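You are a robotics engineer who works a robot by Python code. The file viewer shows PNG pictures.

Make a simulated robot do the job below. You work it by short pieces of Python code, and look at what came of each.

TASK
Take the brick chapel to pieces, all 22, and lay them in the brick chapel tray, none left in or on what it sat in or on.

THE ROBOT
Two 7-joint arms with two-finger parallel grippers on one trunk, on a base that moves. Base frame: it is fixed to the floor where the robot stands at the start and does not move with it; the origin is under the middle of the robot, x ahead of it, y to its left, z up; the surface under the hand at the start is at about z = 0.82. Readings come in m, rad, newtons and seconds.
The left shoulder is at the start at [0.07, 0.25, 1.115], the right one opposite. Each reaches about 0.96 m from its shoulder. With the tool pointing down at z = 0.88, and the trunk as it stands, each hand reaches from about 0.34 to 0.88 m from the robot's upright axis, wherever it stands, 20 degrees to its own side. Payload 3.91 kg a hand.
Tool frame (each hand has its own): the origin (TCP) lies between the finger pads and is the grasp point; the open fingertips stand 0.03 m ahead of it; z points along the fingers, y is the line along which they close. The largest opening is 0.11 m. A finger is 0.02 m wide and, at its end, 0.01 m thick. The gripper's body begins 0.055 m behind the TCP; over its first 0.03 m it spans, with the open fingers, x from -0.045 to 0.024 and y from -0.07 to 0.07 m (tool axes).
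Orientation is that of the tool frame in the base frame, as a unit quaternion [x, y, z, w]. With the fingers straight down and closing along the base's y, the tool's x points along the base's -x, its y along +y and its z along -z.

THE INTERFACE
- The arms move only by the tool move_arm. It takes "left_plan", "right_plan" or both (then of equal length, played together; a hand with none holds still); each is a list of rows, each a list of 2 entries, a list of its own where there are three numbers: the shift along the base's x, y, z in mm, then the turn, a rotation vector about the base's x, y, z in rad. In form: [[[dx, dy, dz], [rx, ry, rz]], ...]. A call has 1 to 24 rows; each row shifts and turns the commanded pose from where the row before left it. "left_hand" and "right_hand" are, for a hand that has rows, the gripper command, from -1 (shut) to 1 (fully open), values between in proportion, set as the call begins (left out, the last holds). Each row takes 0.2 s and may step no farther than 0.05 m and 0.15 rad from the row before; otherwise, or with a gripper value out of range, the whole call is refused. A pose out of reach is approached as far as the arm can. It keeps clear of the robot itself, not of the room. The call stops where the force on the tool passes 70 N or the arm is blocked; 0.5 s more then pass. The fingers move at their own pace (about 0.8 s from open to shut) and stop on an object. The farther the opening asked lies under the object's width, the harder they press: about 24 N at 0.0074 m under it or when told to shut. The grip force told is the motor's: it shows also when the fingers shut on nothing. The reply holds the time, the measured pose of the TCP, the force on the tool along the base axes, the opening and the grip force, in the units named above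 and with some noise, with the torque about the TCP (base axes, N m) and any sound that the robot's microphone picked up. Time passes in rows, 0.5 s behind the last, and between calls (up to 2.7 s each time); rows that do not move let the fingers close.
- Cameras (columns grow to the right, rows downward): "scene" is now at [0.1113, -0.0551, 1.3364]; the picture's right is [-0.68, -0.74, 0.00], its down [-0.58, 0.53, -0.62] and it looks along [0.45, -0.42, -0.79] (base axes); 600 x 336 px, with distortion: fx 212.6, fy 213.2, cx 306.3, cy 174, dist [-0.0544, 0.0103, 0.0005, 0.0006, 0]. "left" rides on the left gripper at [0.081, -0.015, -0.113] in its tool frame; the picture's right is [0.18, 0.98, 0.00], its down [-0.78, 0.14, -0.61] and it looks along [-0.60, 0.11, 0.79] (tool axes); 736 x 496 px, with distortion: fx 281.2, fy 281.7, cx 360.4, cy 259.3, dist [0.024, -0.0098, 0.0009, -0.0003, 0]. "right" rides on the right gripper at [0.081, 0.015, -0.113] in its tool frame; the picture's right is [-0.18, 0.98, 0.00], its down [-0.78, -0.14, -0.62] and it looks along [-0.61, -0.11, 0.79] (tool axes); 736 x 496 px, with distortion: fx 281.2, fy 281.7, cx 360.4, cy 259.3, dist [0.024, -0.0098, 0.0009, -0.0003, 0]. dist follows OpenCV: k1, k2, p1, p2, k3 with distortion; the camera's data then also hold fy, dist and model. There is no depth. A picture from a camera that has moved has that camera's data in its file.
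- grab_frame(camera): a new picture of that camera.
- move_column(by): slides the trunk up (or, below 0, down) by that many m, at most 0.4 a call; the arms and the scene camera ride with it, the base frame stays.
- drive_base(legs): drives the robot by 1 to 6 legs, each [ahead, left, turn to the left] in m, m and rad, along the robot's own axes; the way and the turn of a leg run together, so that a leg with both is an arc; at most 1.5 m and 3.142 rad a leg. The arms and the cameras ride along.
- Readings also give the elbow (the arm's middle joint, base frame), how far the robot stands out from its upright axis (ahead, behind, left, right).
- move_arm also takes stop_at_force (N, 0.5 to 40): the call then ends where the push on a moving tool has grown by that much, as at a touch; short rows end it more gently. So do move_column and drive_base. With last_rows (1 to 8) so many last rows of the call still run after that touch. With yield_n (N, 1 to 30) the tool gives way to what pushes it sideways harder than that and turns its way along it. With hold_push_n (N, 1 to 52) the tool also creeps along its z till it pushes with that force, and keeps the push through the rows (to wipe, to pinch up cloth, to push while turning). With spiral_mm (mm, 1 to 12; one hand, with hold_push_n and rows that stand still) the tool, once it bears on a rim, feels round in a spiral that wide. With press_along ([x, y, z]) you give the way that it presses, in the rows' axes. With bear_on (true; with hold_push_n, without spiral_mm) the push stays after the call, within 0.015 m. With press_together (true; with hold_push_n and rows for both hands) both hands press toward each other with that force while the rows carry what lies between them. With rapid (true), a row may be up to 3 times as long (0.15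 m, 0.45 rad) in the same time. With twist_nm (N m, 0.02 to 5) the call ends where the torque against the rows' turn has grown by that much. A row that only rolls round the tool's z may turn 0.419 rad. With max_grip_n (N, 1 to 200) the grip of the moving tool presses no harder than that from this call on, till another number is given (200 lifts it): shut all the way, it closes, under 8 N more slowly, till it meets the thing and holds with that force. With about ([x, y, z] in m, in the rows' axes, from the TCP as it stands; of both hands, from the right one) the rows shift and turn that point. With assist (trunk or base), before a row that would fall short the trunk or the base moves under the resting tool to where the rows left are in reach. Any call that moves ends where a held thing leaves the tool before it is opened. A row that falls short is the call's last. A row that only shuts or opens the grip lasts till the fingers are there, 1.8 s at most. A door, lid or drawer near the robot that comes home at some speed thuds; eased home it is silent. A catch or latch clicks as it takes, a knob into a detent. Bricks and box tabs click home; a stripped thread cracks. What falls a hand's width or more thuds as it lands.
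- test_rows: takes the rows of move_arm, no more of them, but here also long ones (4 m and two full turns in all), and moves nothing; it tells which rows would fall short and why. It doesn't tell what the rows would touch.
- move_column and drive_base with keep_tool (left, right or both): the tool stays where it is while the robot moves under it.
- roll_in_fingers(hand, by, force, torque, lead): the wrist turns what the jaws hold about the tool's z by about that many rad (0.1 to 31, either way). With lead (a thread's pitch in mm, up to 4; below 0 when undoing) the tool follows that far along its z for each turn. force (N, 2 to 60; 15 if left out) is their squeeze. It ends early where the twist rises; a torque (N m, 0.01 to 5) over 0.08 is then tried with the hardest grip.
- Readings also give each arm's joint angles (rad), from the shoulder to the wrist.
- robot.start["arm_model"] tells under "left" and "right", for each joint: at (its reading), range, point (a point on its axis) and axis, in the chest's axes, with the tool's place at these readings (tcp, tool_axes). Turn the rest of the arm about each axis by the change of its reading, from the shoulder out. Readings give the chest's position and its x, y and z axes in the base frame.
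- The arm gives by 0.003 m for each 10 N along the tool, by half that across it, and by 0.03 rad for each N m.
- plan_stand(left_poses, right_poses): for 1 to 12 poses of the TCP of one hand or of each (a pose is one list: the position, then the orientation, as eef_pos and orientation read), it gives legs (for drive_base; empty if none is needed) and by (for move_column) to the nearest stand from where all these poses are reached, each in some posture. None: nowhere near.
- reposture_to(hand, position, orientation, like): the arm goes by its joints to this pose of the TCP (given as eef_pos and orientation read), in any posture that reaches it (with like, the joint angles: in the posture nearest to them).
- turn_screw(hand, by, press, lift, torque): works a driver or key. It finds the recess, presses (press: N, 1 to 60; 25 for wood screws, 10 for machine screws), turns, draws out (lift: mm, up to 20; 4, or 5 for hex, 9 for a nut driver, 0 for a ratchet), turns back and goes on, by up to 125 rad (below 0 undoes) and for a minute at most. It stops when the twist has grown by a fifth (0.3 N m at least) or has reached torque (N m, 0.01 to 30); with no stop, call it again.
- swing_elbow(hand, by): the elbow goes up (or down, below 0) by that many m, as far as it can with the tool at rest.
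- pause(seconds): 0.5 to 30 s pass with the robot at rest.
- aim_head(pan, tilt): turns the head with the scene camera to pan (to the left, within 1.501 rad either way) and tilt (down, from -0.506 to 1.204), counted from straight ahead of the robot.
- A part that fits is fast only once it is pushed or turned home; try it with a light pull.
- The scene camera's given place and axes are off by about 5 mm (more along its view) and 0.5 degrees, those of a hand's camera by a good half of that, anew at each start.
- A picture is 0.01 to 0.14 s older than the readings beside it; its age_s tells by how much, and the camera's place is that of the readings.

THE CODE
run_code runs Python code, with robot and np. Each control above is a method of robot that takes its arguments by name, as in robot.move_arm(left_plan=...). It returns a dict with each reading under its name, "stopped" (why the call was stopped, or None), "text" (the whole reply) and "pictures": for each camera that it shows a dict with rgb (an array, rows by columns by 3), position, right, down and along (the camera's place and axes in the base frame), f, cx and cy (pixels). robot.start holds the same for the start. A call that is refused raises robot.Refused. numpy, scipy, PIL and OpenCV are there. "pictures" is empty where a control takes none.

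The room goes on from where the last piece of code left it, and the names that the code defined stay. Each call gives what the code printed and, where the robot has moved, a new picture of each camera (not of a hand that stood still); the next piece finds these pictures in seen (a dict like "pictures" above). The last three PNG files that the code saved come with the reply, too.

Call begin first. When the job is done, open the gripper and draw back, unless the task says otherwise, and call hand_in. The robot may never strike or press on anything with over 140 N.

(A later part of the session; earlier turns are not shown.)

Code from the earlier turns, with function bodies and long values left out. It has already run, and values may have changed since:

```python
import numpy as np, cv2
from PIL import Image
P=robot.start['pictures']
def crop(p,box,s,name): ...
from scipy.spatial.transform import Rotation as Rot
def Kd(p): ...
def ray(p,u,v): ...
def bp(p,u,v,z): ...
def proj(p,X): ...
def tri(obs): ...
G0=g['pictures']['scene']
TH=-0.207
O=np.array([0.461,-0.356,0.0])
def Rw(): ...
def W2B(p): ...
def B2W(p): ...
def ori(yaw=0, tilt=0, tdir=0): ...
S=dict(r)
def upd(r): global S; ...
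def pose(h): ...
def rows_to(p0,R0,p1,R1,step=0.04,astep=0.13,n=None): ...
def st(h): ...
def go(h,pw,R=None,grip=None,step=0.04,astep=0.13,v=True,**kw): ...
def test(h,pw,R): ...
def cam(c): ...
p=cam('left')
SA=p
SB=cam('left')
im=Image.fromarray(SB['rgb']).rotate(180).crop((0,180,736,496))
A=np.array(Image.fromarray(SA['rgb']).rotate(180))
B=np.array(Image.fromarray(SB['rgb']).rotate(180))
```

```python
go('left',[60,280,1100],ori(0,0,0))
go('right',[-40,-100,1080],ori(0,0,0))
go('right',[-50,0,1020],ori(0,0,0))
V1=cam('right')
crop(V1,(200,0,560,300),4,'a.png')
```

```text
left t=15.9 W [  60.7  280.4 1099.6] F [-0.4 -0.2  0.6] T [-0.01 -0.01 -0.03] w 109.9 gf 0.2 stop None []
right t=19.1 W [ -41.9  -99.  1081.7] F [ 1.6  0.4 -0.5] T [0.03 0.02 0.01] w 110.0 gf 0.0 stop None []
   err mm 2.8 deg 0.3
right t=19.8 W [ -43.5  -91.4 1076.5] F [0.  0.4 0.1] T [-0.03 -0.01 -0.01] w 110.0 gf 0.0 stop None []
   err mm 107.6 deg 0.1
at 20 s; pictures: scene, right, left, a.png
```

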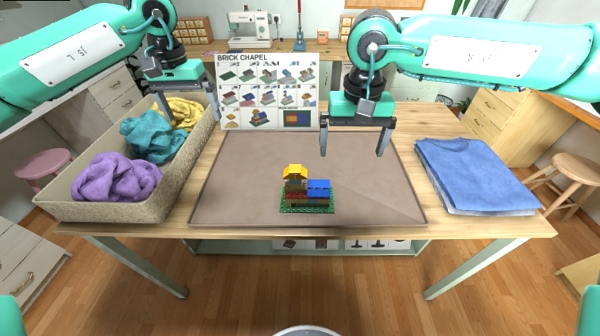

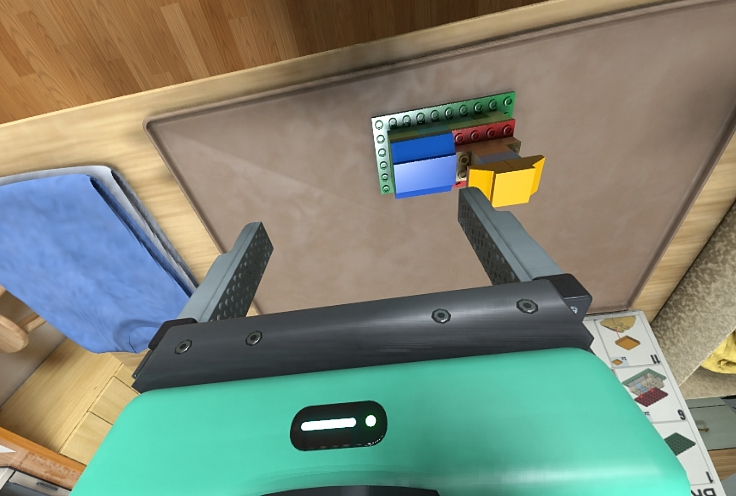

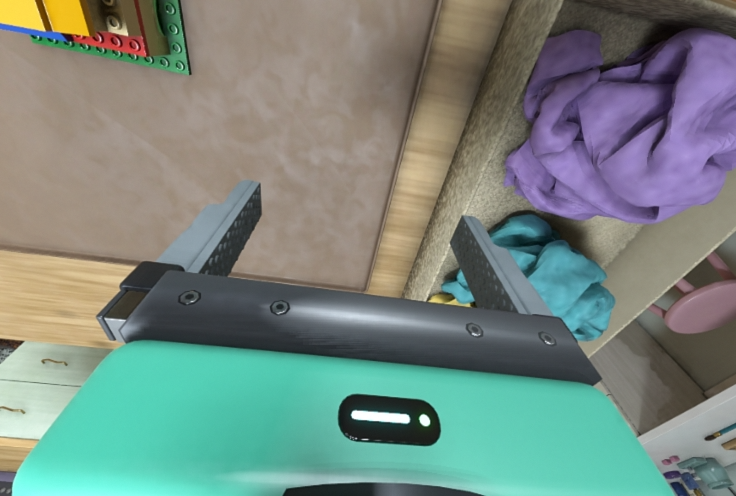

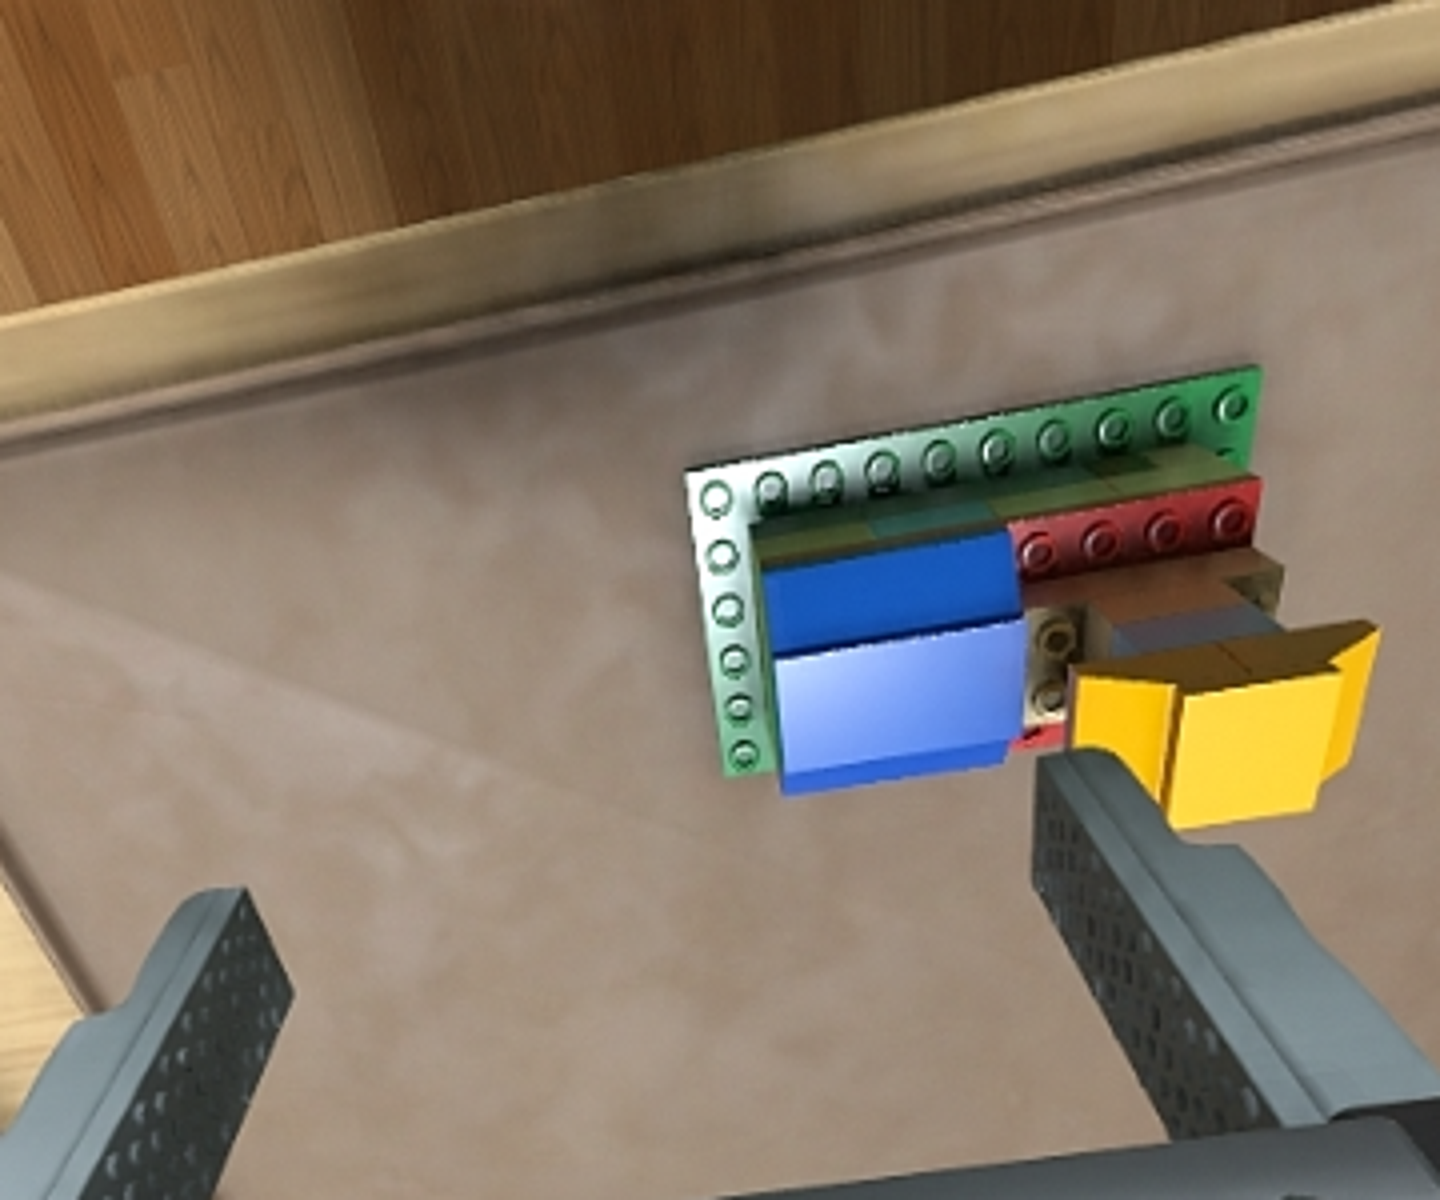

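```python
print(S['text'])
test('right',[-50,0,1020],ori(0,0,0))
test('right',[0,32,990],ori(90,0,0))
test('right',[0,32,990],ori(-90,0,0))
test('right',[0,0,860],ori(90,0,0))
```

```text
time_s: 19.8
left_eef_pos: [0.5767, -0.0941, 1.101]
left_orientation: [0.106, 0.994, -0.001, -0.002]
left_contact_force: [-1.0, -0.5, -1.1]
left_wrist_torque: [0.01, -0.02, 0.0]
left_grip_width: 0.1099
left_gripper_force: 0.0
left_joint angles: [1.845, 0.836, -1.492, 1.66, -1.354, 1.831, -2.29]
left_elbow: [0.3828, 0.2075, 1.1939]
right_eef_pos: [0.3996, -0.4365, 1.0765]
right_orientation: [0.103, 0.995, 0.001, 0.0]
right_contact_force: [0.1, 0.4, 0.1]
right_wrist_torque: [-0.03, 0.0, -0.01]
right_grip_width: 0.11
right_gripper_force: 0.0
right_joint angles: [-1.154, 2.559, 1.494, 1.944, -1.196, 1.587, -1.785]
right_elbow: [0.226, -0.7681, 1.2563]
right hand out of reach, approached as far as the arm can: row 1 (row 1: joint 1, 2 at its end (1 is at the shoulder); short by 0.03 m and 0.0 rad)
right joints allow a turn about the tool's z of: [4.712, -1.222]
trunk travel left (down, up): [-0.55, 0.39]
robot x, y, heading: [-0.0592, -0.248, -0.203]
stands out: [0.649, 0.29, 0.61, 0.522]
chest position: [-0.0567, -0.2455, 1.1157]
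chest axes: [[0.9796, -0.2011, -0.0035], [0.2011, 0.9796, -0.0005], [0.0036, -0.0002, 1.0]]
head pan, tilt: [-0.002, 0.799]
right hand would fall short: row 1, 2 (row 1: joint 1, 2 at its end (1 is at the shoulder); short by 0.054 m and 0.0 rad; another posture of the arm reaches the last pose; with assist the robot looks for a place from which the rows are in reach)
right hand would fall short: row 1, 2, 3, 4, 5, 6 (row 1: joint 1, 2 at its end (1 is at the shoulder); short by 0.026 m and 0.244 rad; another posture of the arm reaches the last pose; with assist the robot looks for a place from which the rows are in reach)
right hand would fall short: row 1, 2, 3, 4, 5, 6 (row 1: joint 1, 2 at its end (1 is at the shoulder); short by 0.026 m and 0.244 rad; another posture of the arm reaches the last pose; with assist the robot looks for a place from which the rows are in reach)
right hand would fall short: row 1, 2, 3, 4, 5, 6 (row 1: joint 1, 2 at its end (1 is at the shoulder); short by 0.039 m and 0.244 rad; another posture of the arm reaches the last pose; with assist the robot looks for a place from which the rows are in reach)
at 20 s; pictures: scene
```

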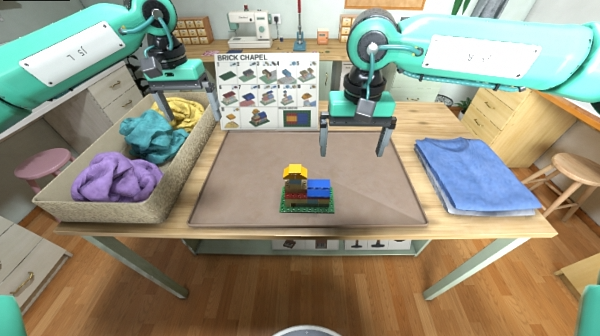

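```python
from scipy.optimize import least_squares
AM=robot.start['arm_model']
def chest(): return np.array(S['chest position']),np.array(S['chest axes']).T
def fk(h,q,full=False,ch=None):
    m=AM[h]; Rm=np.eye(3); t=np.zeros(3); pts=[]
    for i in range(7):
        pt=np.array(m['point'][i]); ax=np.array(m['axis'][i]); ax=ax/np.linalg.norm(ax)
        pts.append(Rm@pt+t)
        Ri=Rot.from_rotvec(ax*(q[i]-m['at'][i])).as_matrix()
        t=Rm@(pt-Ri@pt)+t; Rm=Rm@Ri
    cp,cR=ch if ch is not None else chest()
    p=cp+cR@(Rm@np.array(m['tcp'])+t); R=Rot.from_matrix(cR@Rm@np.array(m['tool_axes']).T)
    if full: return p,R,[cp+cR@x for x in pts]
    return p,R
for h in ['left','right']:
    p,R,pts=fk(h,S[h+'_joint angles'],True); print(p,pose(h)[0],(R*pose(h)[1].inv()).magnitude(),pts[3],S[h+'_elbow'])
def ik(h,pw,R,q0,wmid=0.02,ch=None):
    rg=np.array(AM[h]['range']); mid=rg.mean(1); half=(rg[:,1]-rg[:,0])/2
    pt=W2B(np.array(pw)/1000.)
    def f(q):
        p,Rq=fk(h,q,ch=ch); return np.r_[(p-pt)*10,(Rq*R.inv()).as_rotvec()*3,wmid*((q-mid)/half)**3]
    s=least_squares(f,np.clip(q0,rg[:,0]+1e-3,rg[:,1]-1e-3),bounds=(rg[:,0],rg[:,1]),max_nfev=60)
    return s.x,np.linalg.norm(s.fun[:6]),np.min(half-abs(s.x-mid))
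def ikall(h,pw,R,n=14,ch=None):
    rg=np.array(AM[h]['range']); out=[]; rs=np.random.RandomState(0)
    for i in range(n):
        q,e,m=ik(h,pw,R,rg[:,0]+rs.rand(7)*(rg[:,1]-rg[:,0]),ch=ch)
        if e<0.01 and not any(np.abs(q-o[0]).max()<0.4 for o in out): out.append((q,m))
    for q,m in sorted(out,key=lambda x:-x[1]): print('  ',np.round(q,2),'margin %.2f'%m,'elbow',np.round(B2W(fk(h,q,True,ch)[2][3])*1000))
    return out
for yaw in [0,90]:
    print('right',yaw); ikall('right',[0,0,900],ori(yaw))
print('left hold'); ikall('left',[0,60,860],ori(-90,60,-90))
```

```text
[ 0.5728 -0.0912  1.1032] [ 0.5767 -0.0941  1.101 ] 0.0040085011835271425 [0.3825 0.2112 1.1929] [0.3828, 0.2075, 1.1939]
[ 0.3966 -0.4348  1.0787] [ 0.3996 -0.4365  1.0765] 0.00585254285233238 [ 0.2274 -0.7643  1.2554] [0.226, -0.7681, 1.2563]
right 0
   [ 1.7   0.33 -1.79  1.75 -1.48  1.37 -1.73] margin 0.63 elbow [ -79. -355. 1161.]
   [ 1.66  0.34 -1.74  1.75  1.62 -1.42  1.41] margin 0.59 elbow [ -78. -358. 1146.]
right 90
   [ 1.66  0.34 -1.74  1.75  1.62 -1.42 -0.16] margin 0.59 elbow [ -78. -358. 1146.]
   [ 1.79  0.3  -1.9   1.75 -1.4   1.27  2.96] margin 0.04 elbow [ -82. -346. 1195.]
left hold
   [ 1.24  0.82 -1.57  1.86 -1.02  0.6   2.12] margin 0.65 elbow [-194.  534. 1020.]
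   [ 0.69  0.66 -0.84  1.86  1.67 -1.04 -0.82] margin 0.65 elbow [-247.  488.  873.]
   [ 1.89  0.57 -2.47  1.86 -2.6  -0.42 -2.29] margin 0.09 elbow [-133.  460. 1209.]
at 20 s; pictures: none, as the robot has not moved
```

```python
go('right',[-40,-220,1180],ori(0))
q,e,m=ik('right',[-20,-200,1170],ori(90),[1.66,0.34,-1.74,1.75,1.62,-1.42,-0.16]); print(q,e,m)
r=upd(robot.reposture_to(hand='right',position=list(W2B([-0.02,-0.2,1.17])),orientation=list(ori(90).as_quat()),like=list(q))); print(r['text'])
```

```text
right t=21.3 W [ -38.1 -221.  1178.5] F [-0.1  0.4  0.2] T [-0.03 -0.04  0.02] w 110.0 gf 0.1 stop None []
   err mm 2.6 deg 0.2
[ 2.2091  0.7668 -1.7471  1.8159  2.0795 -1.7232 -0.518 ] 0.00010220702492419481 0.2839391920936507
Traceback (most recent call last):
  File "code12", line 4, in <module>
    r=upd(robot.reposture_to(hand='right',position=list(W2B([-0.02,-0.2,1.17])),orientation=list(ori(90).as_quat()),like=list(q))); print(r['text'])
          ~~~~~~~~~~~~~~~~~~^^^^^^^^^^^^^^^^^^^^^^^^^^^^^^^^^^^^^^^^^^^^^^^^^^^^^^^^^^^^^^^^^^^^^^^^^^^^^^^^^^^^^^^^^^^^^^^^^^^^^
Refused: it found no way there; nothing moved
at 21 s; pictures: scene, right
```

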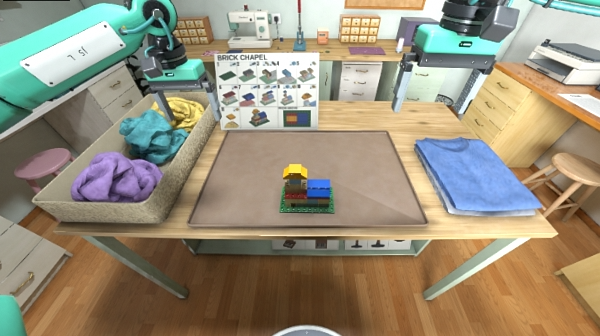

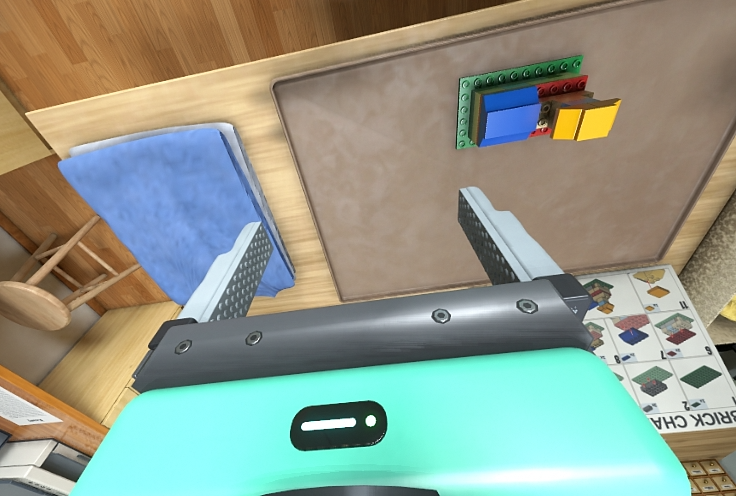

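```python
print(S['right_joint angles'])
def repo(h,pw,R,like):
    q,e,m=ik(h,pw,R,like); print('ik',np.round(q,2),round(e,3),round(m,2))
    try:
        r=upd(robot.reposture_to(hand=h,position=list(W2B(np.array(pw)/1000.)),orientation=list(R.as_quat()),like=list(q))); st(h); print(S[h+'_joint angles']); return True
    except robot.Refused as ex: print('refused',ex); return False
ok=repo('right',[-40,-300,1170],ori(0),[1.7,0.8,-1.5,1.8,-1.4,1.7,-2.2])
```

```text
[-0.792, 2.332, 1.271, 1.864, -0.991, 1.691, -2.126]
ik [ 2.26  0.99 -1.78  1.87 -1.1   1.81 -2.24] 0.0 0.2
right t=29.2 W [ -40.4 -299.3 1169.5] F [-0.5  0.1 -0.2] T [ 0.03 -0.03  0.  ] w 110.0 gf 0.0 stop None []
[2.203, 0.997, -1.695, 1.876, -1.115, 1.85, -2.215]
at 29 s; pictures: scene, right
```

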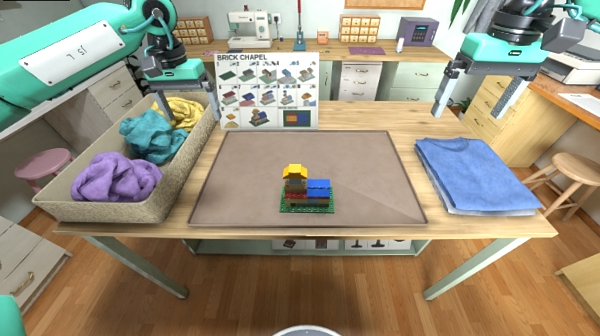

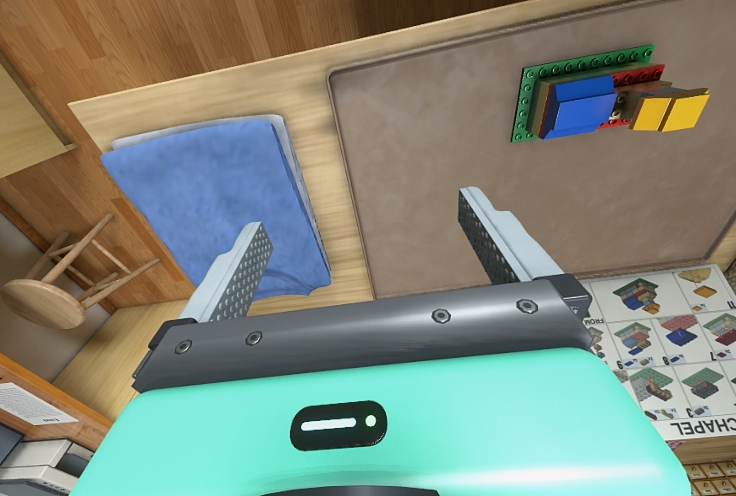

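```python
ok=repo('right',[-40,-250,1150],ori(90),[2.2,0.9,-1.7,1.8,2.0,-1.8,-0.6])
```

```text
ik [ 2.21  0.91 -1.76  1.91  2.04 -1.74 -0.56] 0.0 0.26
right t=34.5 W [ -40.4 -249.8 1150.4] F [-1.1  0.8  0.2] T [ 0.01  0.02 -0.02] w 110.0 gf 0.0 stop None []
[2.253, 0.906, -1.803, 1.923, 2.061, -1.719, -0.555]
at 35 s; pictures: scene, right
```

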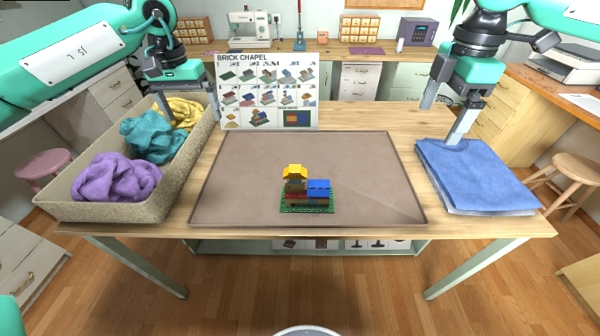

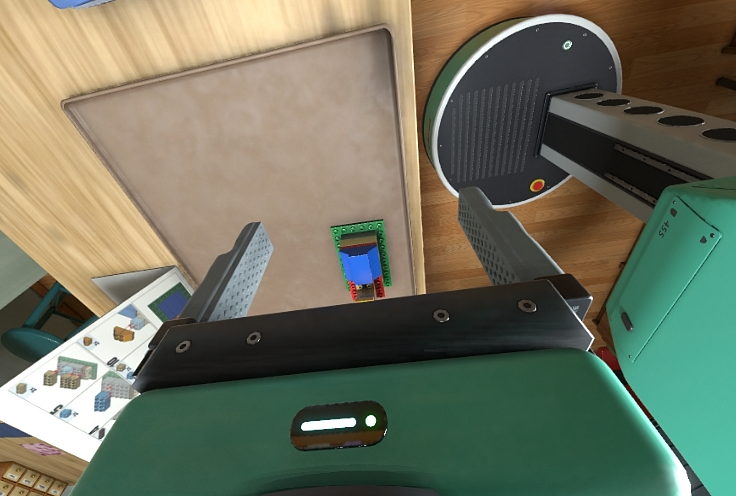

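```python
def settle(h,n=2): 
    r=upd(robot.move_arm(**{h+'_plan':[[[0,0,0],[0,0,0]]]*n})); return r
go('right',[0,-20,1030],ori(90)); settle('right'); st('right')
VA=cam('right')
go('right',[-40,0,1010],ori(0)); settle('right'); st('right')
VB=cam('right')
go('right',[40,0,1010],ori(180)); settle('right'); st('right')
VC=cam('right')
print(S['right_joint angles'])
for v,n in [(VA,'a'),(VB,'b'),(VC,'c')]: crop(v,(200,0,560,300),4,n+'.png')
```

```text
right t=36.5 W [  -0.1  -20.9 1029. ] F [ 0.4 -0.3  0.2] T [ 0.01  0.   -0.01] w 110.0 gf 0.0 stop None []
right t=37.7 W [   0.3  -21.1 1029.1] F [-0.1 -0.1 -0.1] T [0.03 0.02 0.01] w 110.0 gf 0.1 stop None []
right t=40.7 W [ -40.9    0.8 1010.3] F [0.7 0.5 0.3] T [ 0.04 -0.02 -0.03] w 110.0 gf 0.2 stop None []
right t=41.2 W [ -40.8    0.5 1010.5] F [0.5 0.2 0.3] T [ 0.   -0.02  0.  ] w 110.0 gf 0.1 stop None []
right t=47.0 W [  43.2    0.1 1010.9] F [-0.4 -0.1 -0.3] T [-0.01 -0.   -0.01] w 110.0 gf 0.1 stop None []
   err mm 3.3 deg 0.4
right t=47.5 W [  42.9   -0.1 1011. ] F [ 0.3 -0.3 -0.4] T [ 0.01 -0.04  0.05] w 110.0 gf 0.0 stop None []
[1.847, 0.307, -1.702, 1.6, 1.831, -1.525, -1.866]
at 48 s; pictures: scene, right, a.png, b.png, c.png
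```

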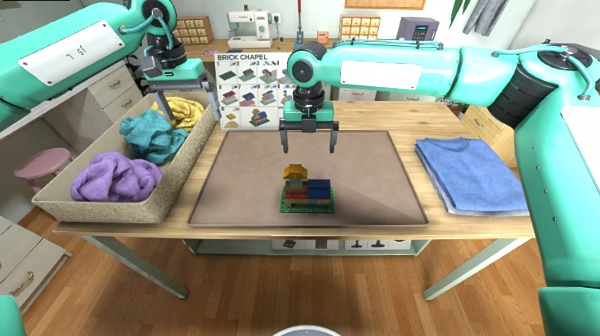

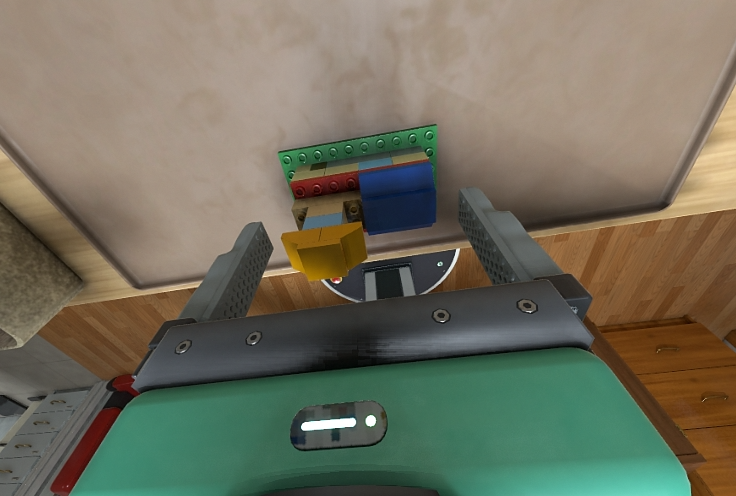

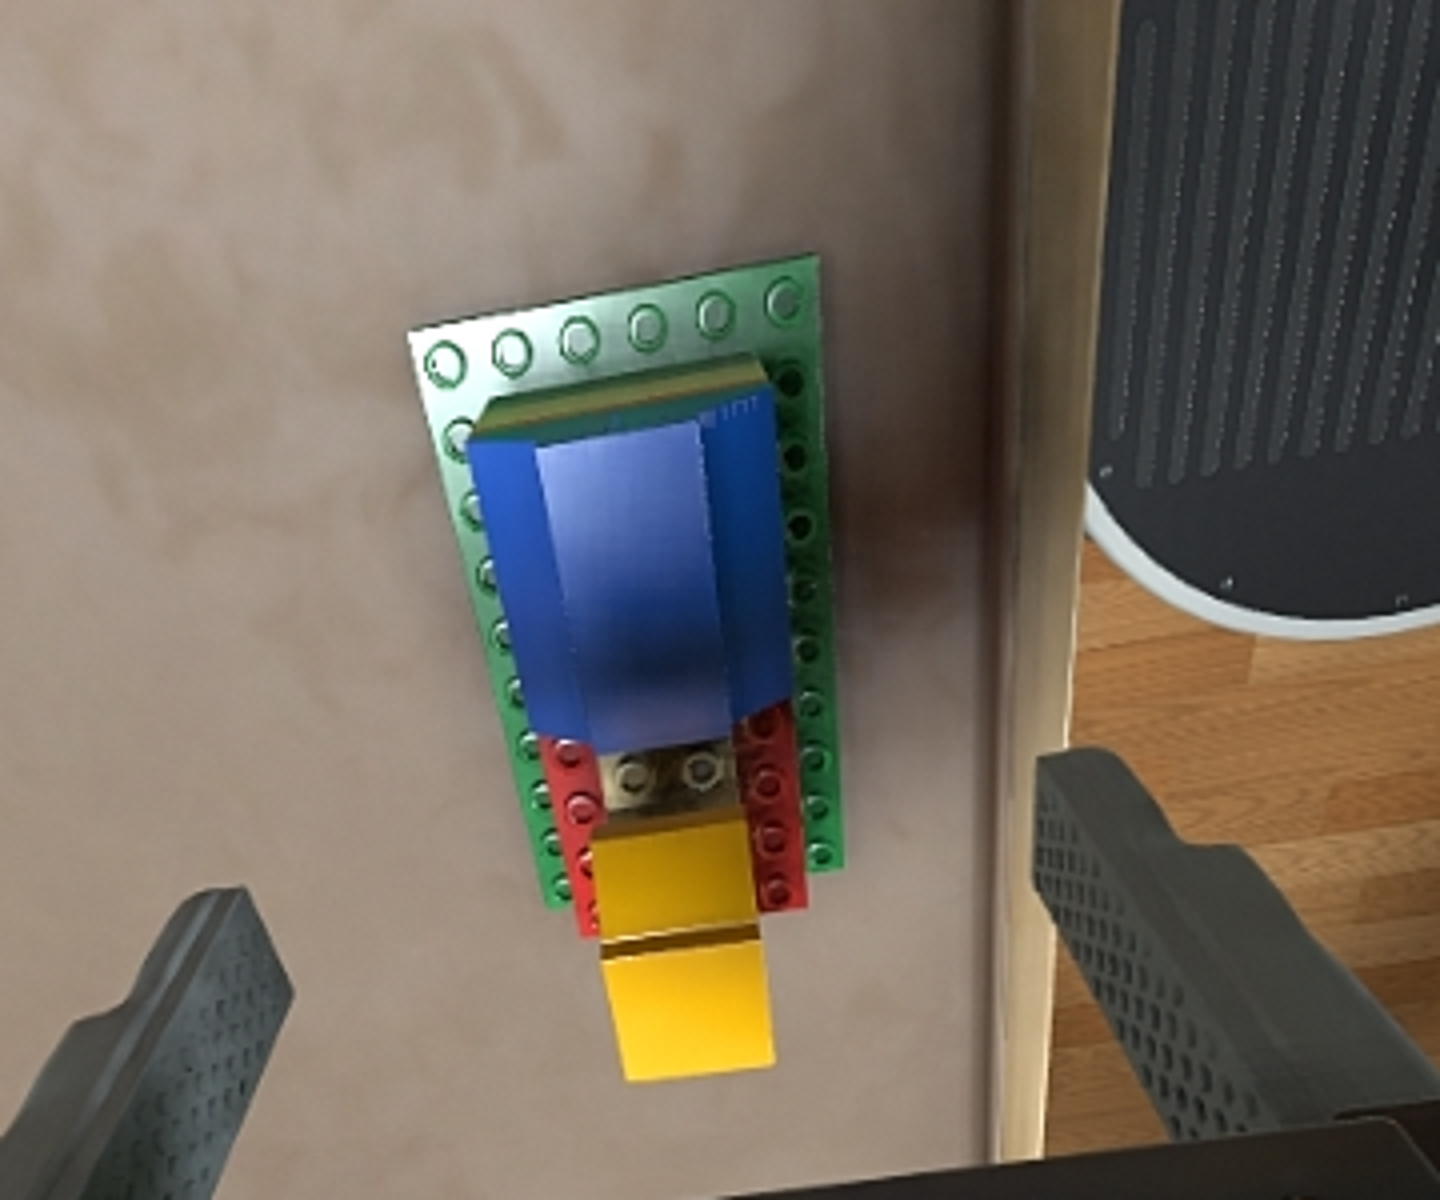

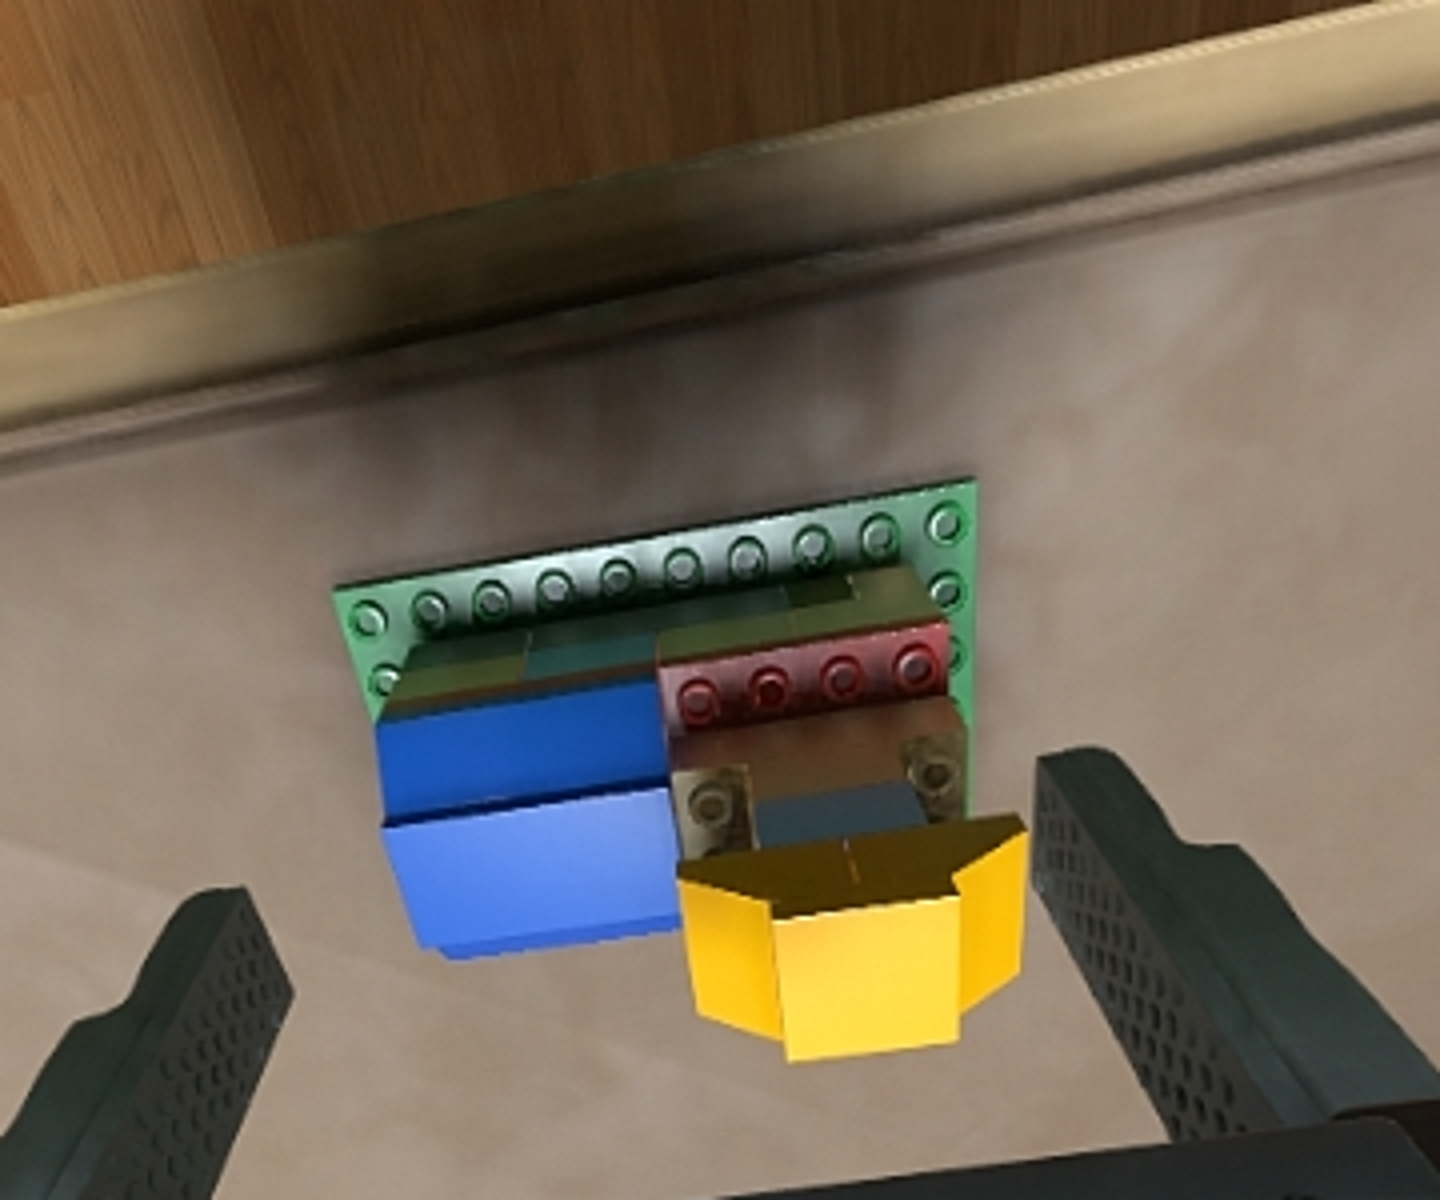

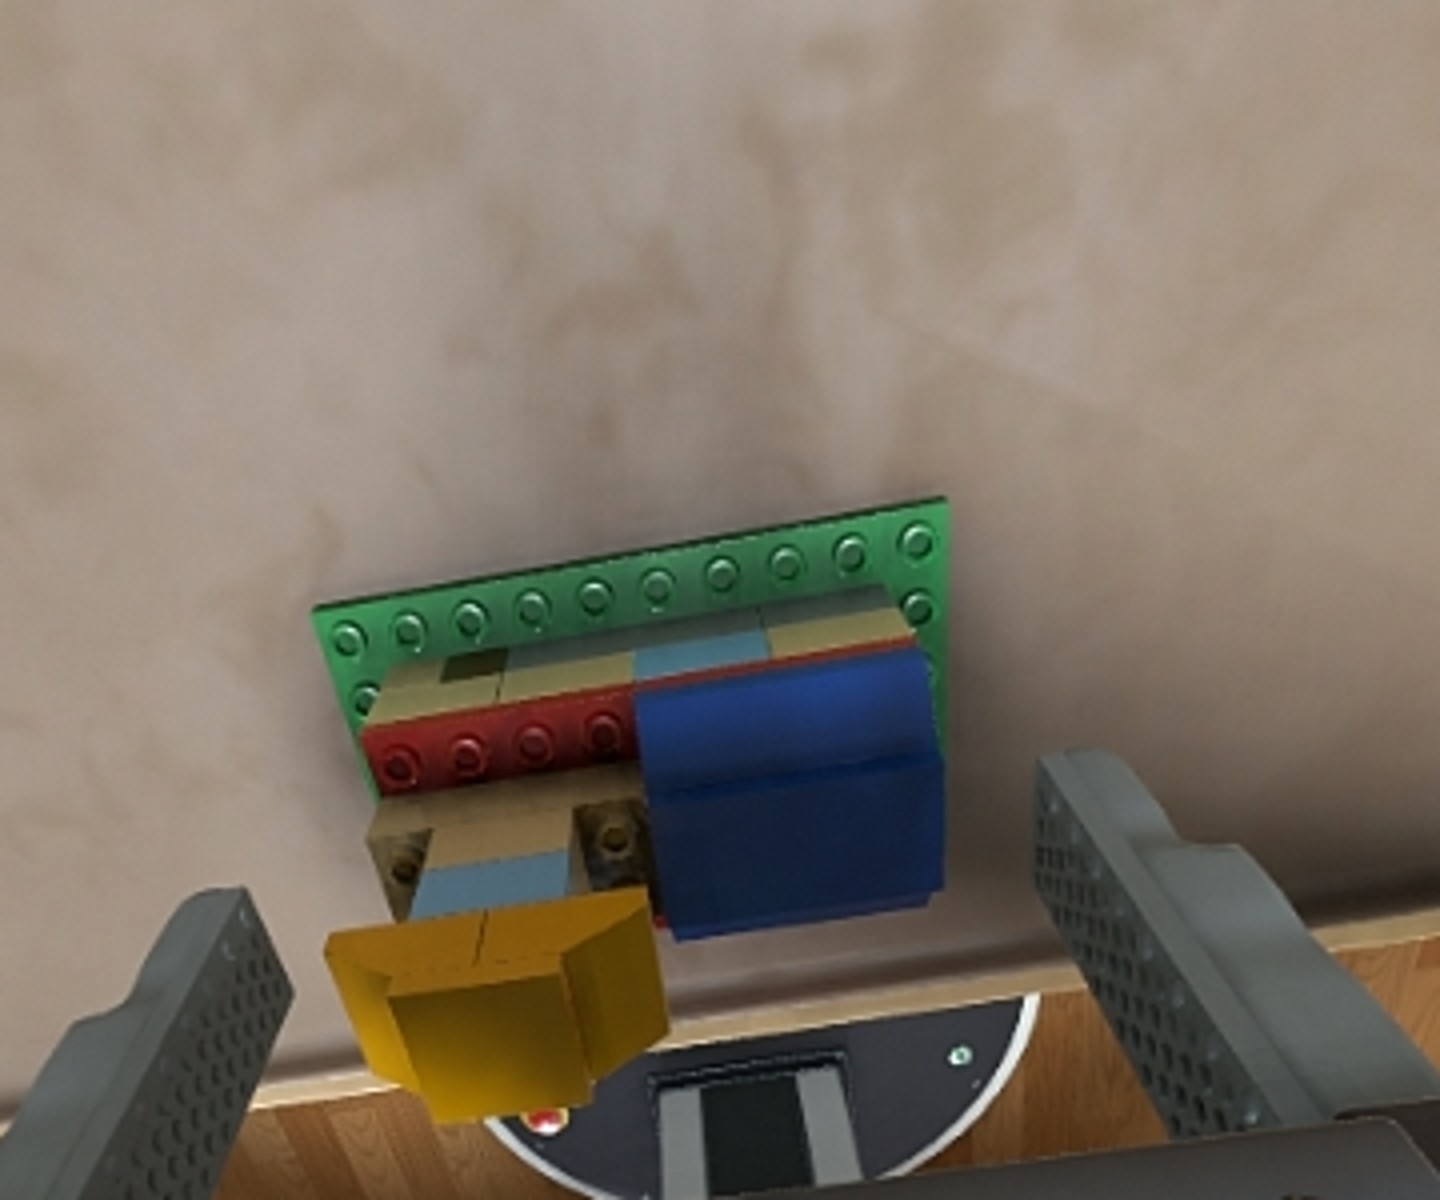

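```python
OBS=[(VA,[((48,-80,6.4),408,333),((-48,-80,6.4),820,256),((-48,80,6.4),843,867),((48,80,6.4),548,910),((16,16,134.4),602,961),((-16,16,134.4),761,938),((-16,48,134.4),775,1063),((16,48,134.4),626,1081),((16,-64,76.8),536,450),((-16,-64,76.8),700,421),((-32,64,51.2),807,907),((32,64,51.2),582,938)]),
(VB,[((-48,-80,6.4),333,590),((-48,80,6.4),977,481),((-32,64,51.2),948,623),((-16,16,134.4),775,920),((-16,48,134.4),958,895),((16,48,134.4),958,1041),((16,16,134.4),788,1062),((-16,-64,76.8),384,828),((-16,0,76.8),668,789),((16,-64,76.8),420,949)]),
(VC,[((48,80,6.4),313,610),((48,-80,6.4),948,502),((32,64,51.2),362,736),((16,48,134.4),389,997),((16,16,134.4),560,975),((-16,48,134.4),434,1125),((-16,16,134.4),592,1103)]),
(V1,[((-48,-80,6.4),685,472),((-48,80,6.4),1261,366),((48,-80,6.4),724,777),((-16,16,134.4),1184,697),((-16,48,134.4),1339,672),((16,48,134.4),1315,808),((16,16,134.4),1168,830),((-16,-64,76.8),776,659),((-16,0,76.8),1024,618),((16,-64,76.8),783,772)])]
def corr(p,c):
    M=np.array([p['right'],p['down'],p['along']]).T; M=Rot.from_matrix(M).as_matrix()
    M2=M@Rot.from_rotvec(c[3:]).as_matrix()
    q=dict(p); q['position']=np.array(p['position'])+M@c[:3]; q['right'],q['down'],q['along']=M2.T; return q
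def res(x,free):
    out=[]
    for p,ob in OBS:
        X=np.array([o[0] for o in ob])/1000*([x[10],x[10],x[11]] if free else 1); uv=np.array([[200+o[1]/4-.5,o[2]/4-.5] for o in ob])
        Xb=Rot.from_euler('z',x[3]).apply(X)+x[:3]
        out+=list((proj(corr(p,x[4:10]),Xb)-uv).ravel())
    return np.r_[np.array(out)/0.5,x[4:7]/0.003,x[7:10]/0.005,(x[10:]-1)/0.1]
for free in [True,False]:
    s=least_squares(res,np.r_[O[:2],0.82,TH,np.zeros(6),1,1],args=(free,),x_scale=0.001)
    print(s.x,np.std(s.fun[:-8])*0.5, np.sqrt(np.diag(np.linalg.inv(s.jac.T@s.jac))))
print(np.round(s.fun[:-8]*0.5,1))
```

```text
[ 0.4611 -0.3544  0.8213 -0.2247 -0.0008 -0.0022 -0.0001 -0.0065  0.0084  0.0006  1.0008  1.0126] 0.5973915918513828 [0.0001 0.0001 0.0032 0.0025 0.0004 0.0019 0.0024 0.0018 0.002  0.0016 0.0028 0.0049]
[ 0.4611 -0.3543  0.8233 -0.2233 -0.0012 -0.0025 -0.0006 -0.0096  0.0101 -0.0002  1.      1.    ] 0.6107517699682936 [0.0001 0.0001 0.003  0.0023 0.0004 0.0019 0.0024 0.0015 0.0017 0.0016 0.1    0.1   ]
[-0.2  0.2 -0.7  0.6  0.3  0.7 -0.3  0.   0.2  0.3  0.8  0.8  0.5  0.6  0.6  0.6  0.1  0.7  0.3  0.9  0.3  0.6 -0.1  0.4 -1.2  0.2 -0.3  0.1 -0.1
 -0.2 -1.4 -0.   0.  -0.2 -0.7 -0.  -1.   0.  -1.3  0.1  0.2 -0.9 -0.1  0.1 -0.8  0.1  0.  -0.6 -0.7 -0.6  0.1 -0.7  0.8 -1.3  0.9 -0.7  1.1 -0.4
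  0.6 -0.3  0.7  0.1  0.2 -0.3 -0.1 -0.4  1.3 -0.4 -0.9  0.3 -1.1  0.1 -0.  -0.1  1.5 -0.2  0.7  0.3]
at 48 s; pictures: none, as the robot has not moved
```

```python
O=np.array([0.4611,-0.3543,0]); TH=-0.2235
CC={'right':s.x[4:10].copy()}
go('right',[40,-170,1000],ori(90),grip=-0.3)
go('right',[40,-170,875],ori(90))
r=go('right',[40,-170,840],ori(90),step=0.002,stop_at_force=3)
print(r['text'])
settle('right',3); st('right')
# basket corner
print(B2W(tri([(P['scene'],152,228),(G0,247,272)])),B2W(tri([(P['scene'],135,97),(G0,277,153)])))
```

```text
right t=51.3 W [  39.1 -170.   998.4] F [ 0.8 -0.2  0.3] T [-0.01  0.01 -0.01] w 38.8 gf 0.0 stop None []
right t=52.6 W [  40.5 -170.2  877. ] F [ 0.6 -1.1 -0.5] T [ 0.01 -0.05 -0.01] w 38.8 gf 0.1 stop None []
   err mm 2.1 deg 0.2
right t=55.8 W [  40.1 -169.9  855.3] F [ 0.  -0.2 -1.3] T [-0.02 -0.02 -0.02] w 38.8 gf 0.1 stop stopped in row 14 (right hand): the force on the tool changed by as much as was asked; the commanded pose now lies on the row's line, as far along as the tool got []
   err mm 15.3 deg 0.2
time_s: 55.8
left_eef_pos: [0.5765, -0.0938, 1.1003]
left_orientation: [0.106, 0.994, -0.001, -0.003]
left_contact_force: [0.2, 0.5, -0.2]
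left_wrist_torque: [0.04, -0.02, 0.04]
left_grip_width: 0.1099
left_gripper_force: 0.0
left_joint angles: [1.85, 0.836, -1.499, 1.662, -1.351, 1.826, -2.29]
left_elbow: [0.3786, 0.2086, 1.1951]
right_eef_pos: [0.4625, -0.5289, 0.8553]
right_orientation: [-0.623, 0.782, -0.001, 0.0]
right_contact_force: [0.0, -0.2, -1.3]
right_wrist_torque: [-0.02, -0.02, -0.02]
right_grip_width: 0.0388
right_gripper_force: 0.1
right_joint angles: [1.754, 0.658, -1.995, 1.819, 1.635, -1.234, -0.428]
right_elbow: [0.2317, -0.7952, 1.1687]
right joints allow a turn about the tool's z of: [3.491, -2.443]
trunk travel left (down, up): [-0.551, 0.389]
robot x, y, heading: [-0.0592, -0.248, -0.203]
stands out: [0.65, 0.29, 0.609, 0.561]
chest position: [-0.056, -0.2453, 1.1164]
chest axes: [[0.9796, -0.201, -0.0041], [0.201, 0.9796, -0.0003], [0.0041, -0.0005, 1.0]]
head pan, tilt: [-0.002, 0.799]
stopped in row 14 (right hand): the force on the tool changed by as much as was asked; the commanded pose now lies on the row's line, as far along as the tool got
right t=56.4 W [  40.1 -170.   855.4] F [-0.1  0.1 -0.7] T [ 0.01  0.02 -0.01] w 38.8 gf 0.1 stop None []
[-0.1342  0.3792  0.983 ] [0.468  0.4082 0.942 ]
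at 56 s; pictures: scene, right
```

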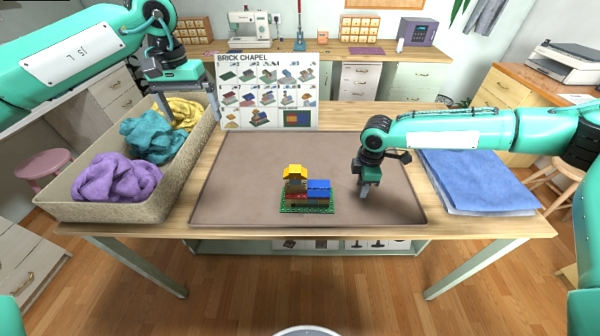

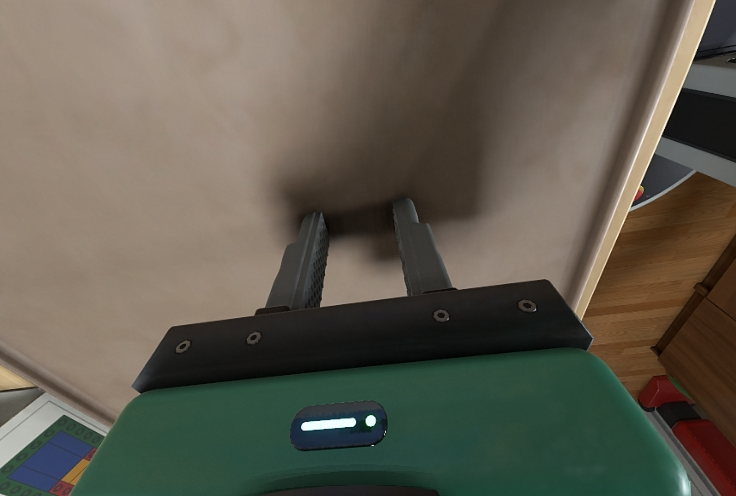

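```python
def rel(h,d=(0,0,0),rv=(0,0,0),n=1,still=0,grip=None,v=True,**kw):
    d=Rw().apply(np.array(d,float)); rv=Rw().apply(np.array(rv,float))
    a={h+'_plan':[[list(d/n),list(rv/n)]]*n+[[[0,0,0],[0,0,0]]]*still}
    if grip is not None: a[h+'_hand']=grip
    r=upd(robot.move_arm(**a,**kw))
    if v: st(h)
    return r
for i in range(8):
    r=rel('right',(0,0,-0.5),still=3)
    if S['right_contact_force'][2]>6: break
print(r['text'])
rel('right',(0,0,15))
```

```text
right t=57.3 W [  40.1 -170.   855.2] F [ 0.4 -1.1  3. ] T [0.03 0.02 0.02] w 38.8 gf 0.0 stop None []
right t=58.2 W [  40.1 -170.   855.2] F [ 0.4 -0.9  2.4] T [0.01 0.02 0.04] w 38.7 gf 0.1 stop None []
right t=59.1 W [  40.1 -170.   855.2] F [ 0.9 -1.7  5.7] T [0.01 0.08 0.05] w 38.7 gf 0.1 stop None []
right t=60.0 W [  40.1 -169.9  855.2] F [ 0.6 -2.2  4.1] T [-0.03  0.07  0.04] w 38.7 gf 0.0 stop None []
right t=60.9 W [  40.1 -169.9  855.2] F [ 0.9 -1.2  5.3] T [-0.03  0.07  0.04] w 38.7 gf 0.0 stop None []
right t=61.8 W [  40.1 -169.9  855.2] F [ 0.5 -2.1  7.4] T [-0.04  0.08  0.04] w 38.7 gf 0.1 stop None []
time_s: 61.8
left_eef_pos: [0.5763, -0.0938, 1.1005]
left_orientation: [0.106, 0.994, -0.001, -0.002]
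left_contact_force: [0.1, 0.1, -0.3]
left_mean force: [0.26, 0.21, 0.22]
left_wrist_torque: [0.0, 0.0, 0.03]
left_grip_width: 0.1099
left_gripper_force: 0.1
left_joint angles: [1.848, 0.836, -1.499, 1.66, -1.353, 1.826, -2.29]
left_elbow: [0.3807, 0.2064, 1.196]
right_eef_pos: [0.4625, -0.5289, 0.8552]
right_orientation: [-0.623, 0.782, 0.001, 0.0]
right_contact_force: [0.0, -2.2, 7.4]
right_mean force: [-0.01, -1.89, 6.93]
right_wrist_torque: [-0.02, 0.09, 0.04]
right_grip_width: 0.0387
right_gripper_force: 0.1
right_joint angles: [1.752, 0.656, -1.993, 1.817, 1.637, -1.236, -0.429]
right_elbow: [0.2256, -0.7952, 1.167]
right joints allow a turn about the tool's z of: [3.491, -2.443]
trunk travel left (down, up): [-0.551, 0.389]
robot x, y, heading: [-0.0592, -0.248, -0.203]
stands out: [0.649, 0.29, 0.609, 0.561]
chest position: [-0.057, -0.2452, 1.1156]
chest axes: [[0.9796, -0.2011, -0.0036], [0.2011, 0.9796, -0.0003], [0.0036, -0.0005, 1.0]]
head pan, tilt: [-0.002, 0.799]
right t=62.5 W [  40.2 -168.8  866.8] F [ 0.6 -0.1  0. ] T [-0.01 -0.   -0.02] w 39.0 gf 0.1 stop None []
at 62 s; pictures: scene, right
```

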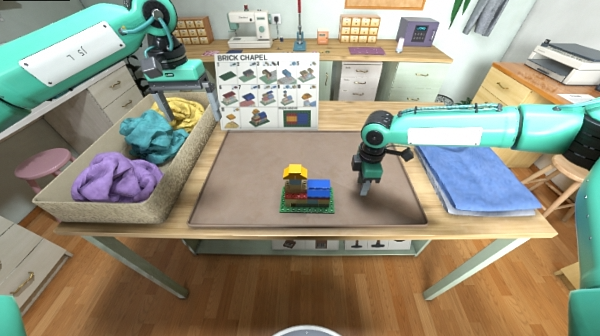

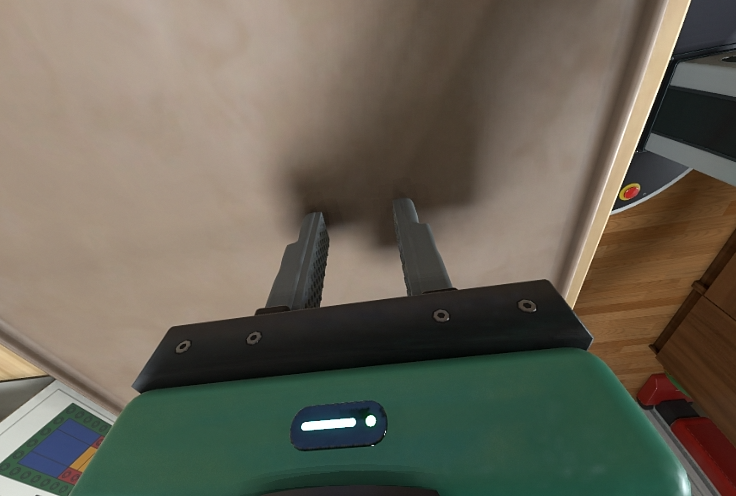

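```python
O=np.array([0.4611,-0.3543,0.8252])
def tipw(h):
    p,R=pose(h); return B2W(p+R.apply([0,0,0.03]))*1000
def angs(h):
    return np.round((Rw().inv()*pose(h)[1]).as_matrix()[:,2],3)
def st(h):
    f=Rw().inv().apply(S[h+'_contact_force']); t=Rw().inv().apply(S[h+'_wrist_torque'])
    keys=('left_','right_','time_s','trunk travel','robot x','stands out','chest ','head pan','right joints allow','left joints allow')
    extra=[l for l in S['text'].split('\n') if not l.startswith(keys)]
    print(h[0].upper(),'t=%.1f'%S['time_s'],'tip',np.round(tipw(h),1),'z',angs(h),'F',np.round(f,1),'T',np.round(t,2),'w %.1f'%(S[h+'_grip_width']*1000),'gf',S[h+'_gripper_force'],extra if extra else '')
def tcp_of(t,R): return np.array(t,float)-Rw().inv().apply(R.apply([0,0,30.]))
def gw(w): return float(np.clip(w/55.-1,-1,1))
def tip(h,t,R=None,w=None,fine=False,step=0.04,astep=0.13,v=True,**kw):
    R=pose(h)[1] if R is None else R
    r=go(h,tcp_of(t,R),R,grip=None if w is None else gw(w),step=step,astep=astep,v=False,**kw)
    if fine and not r['stopped']:
        for i in range(3):
            e=np.linalg.norm(tipw(h)-t); ea=np.degrees((pose(h)[1]*R.inv()).magnitude())
            if e<0.4 and ea<0.3: break
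            if e>8: break
            p0,R0=pose(h)
            r=upd(robot.move_arm(**{h+'_plan':rows_to(p0,R0,W2B(tcp_of(t,R)/1000),R)+[[[0,0,0],[0,0,0]]]}))
    if v: st(h)
    e=np.linalg.norm(tipw(h)-t)
    if e>6 and 'stop_at_force' not in kw: raise RuntimeError('off by %.1f: %s'%(e,S['text'][-600:]))
    return r
def links(h):
    p,R,pts=fk(h,S[h+'_joint angles'],True); print(h,'q',S[h+'_joint angles'],'elbow',np.round(B2W(pts[3])*1000),'wrist',np.round(B2W(pts[5])*1000))
tip('right',[40,-170,120],ori(90))
def HL(t): return ori(90,t,-90)
print(ik('left',tcp_of([0,20,118],HL(80)),HL(80),S['left_joint angles']))
tip('left',[20,200,260],ori(45,20,-90)); links('left')
tip('left',[0,60,230],HL(60)); links('left')
tip('left',[0,30,200],HL(80),w=70); links('left')
```

```text
R t=63.7 tip [  38.6 -171.9  119.6] z [ 0.    -0.003 -1.   ] F [-0.6  0.4 -0.9] T [-0.01 -0.01  0.02] w 39.0 gf 0.1 
(array([ 0.8482,  0.7577, -0.9875,  1.8832, -0.948 ,  0.7495, -1.0937]), np.float64(8.988878114334234e-05), np.float64(0.6300219897664892))
L t=66.3 tip [ 19.8 198.9 260. ] z [-0.003 -0.34  -0.941] F [-0.2  0.4  0.1] T [-0.04  0.02  0.03] w 109.9 gf 0.0 
left q [1.822, 0.881, -1.44, 1.784, -1.133, 1.569, -1.4] elbow [-214.  547.  362.] wrist [ 15. 276. 469.]
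L t=68.4 tip [  0.4  59.2 230.2] z [ 0.    -0.865 -0.502] F [-0.4  0.7 -0.2] T [-0.04 -0.02  0.01] w 109.9 gf 0.1 
left q [1.553, 0.909, -1.407, 1.948, -0.883, 0.852, -0.759] elbow [-212.  555.  289.] wrist [ -3. 253. 343.]
L t=69.4 tip [  0.6  30.9 200.1] z [ 0.009 -0.985 -0.17 ] F [-0.9 -0.7  0.7] T [-0.01 -0.01  0.04] w 69.7 gf 0.1 
left q [1.213, 0.887, -1.253, 1.953, -0.663, 0.63, -1.127] elbow [-221.  549.  200.] wrist [ -5. 250. 239.]
at 69 s; pictures: scene, right, left
```

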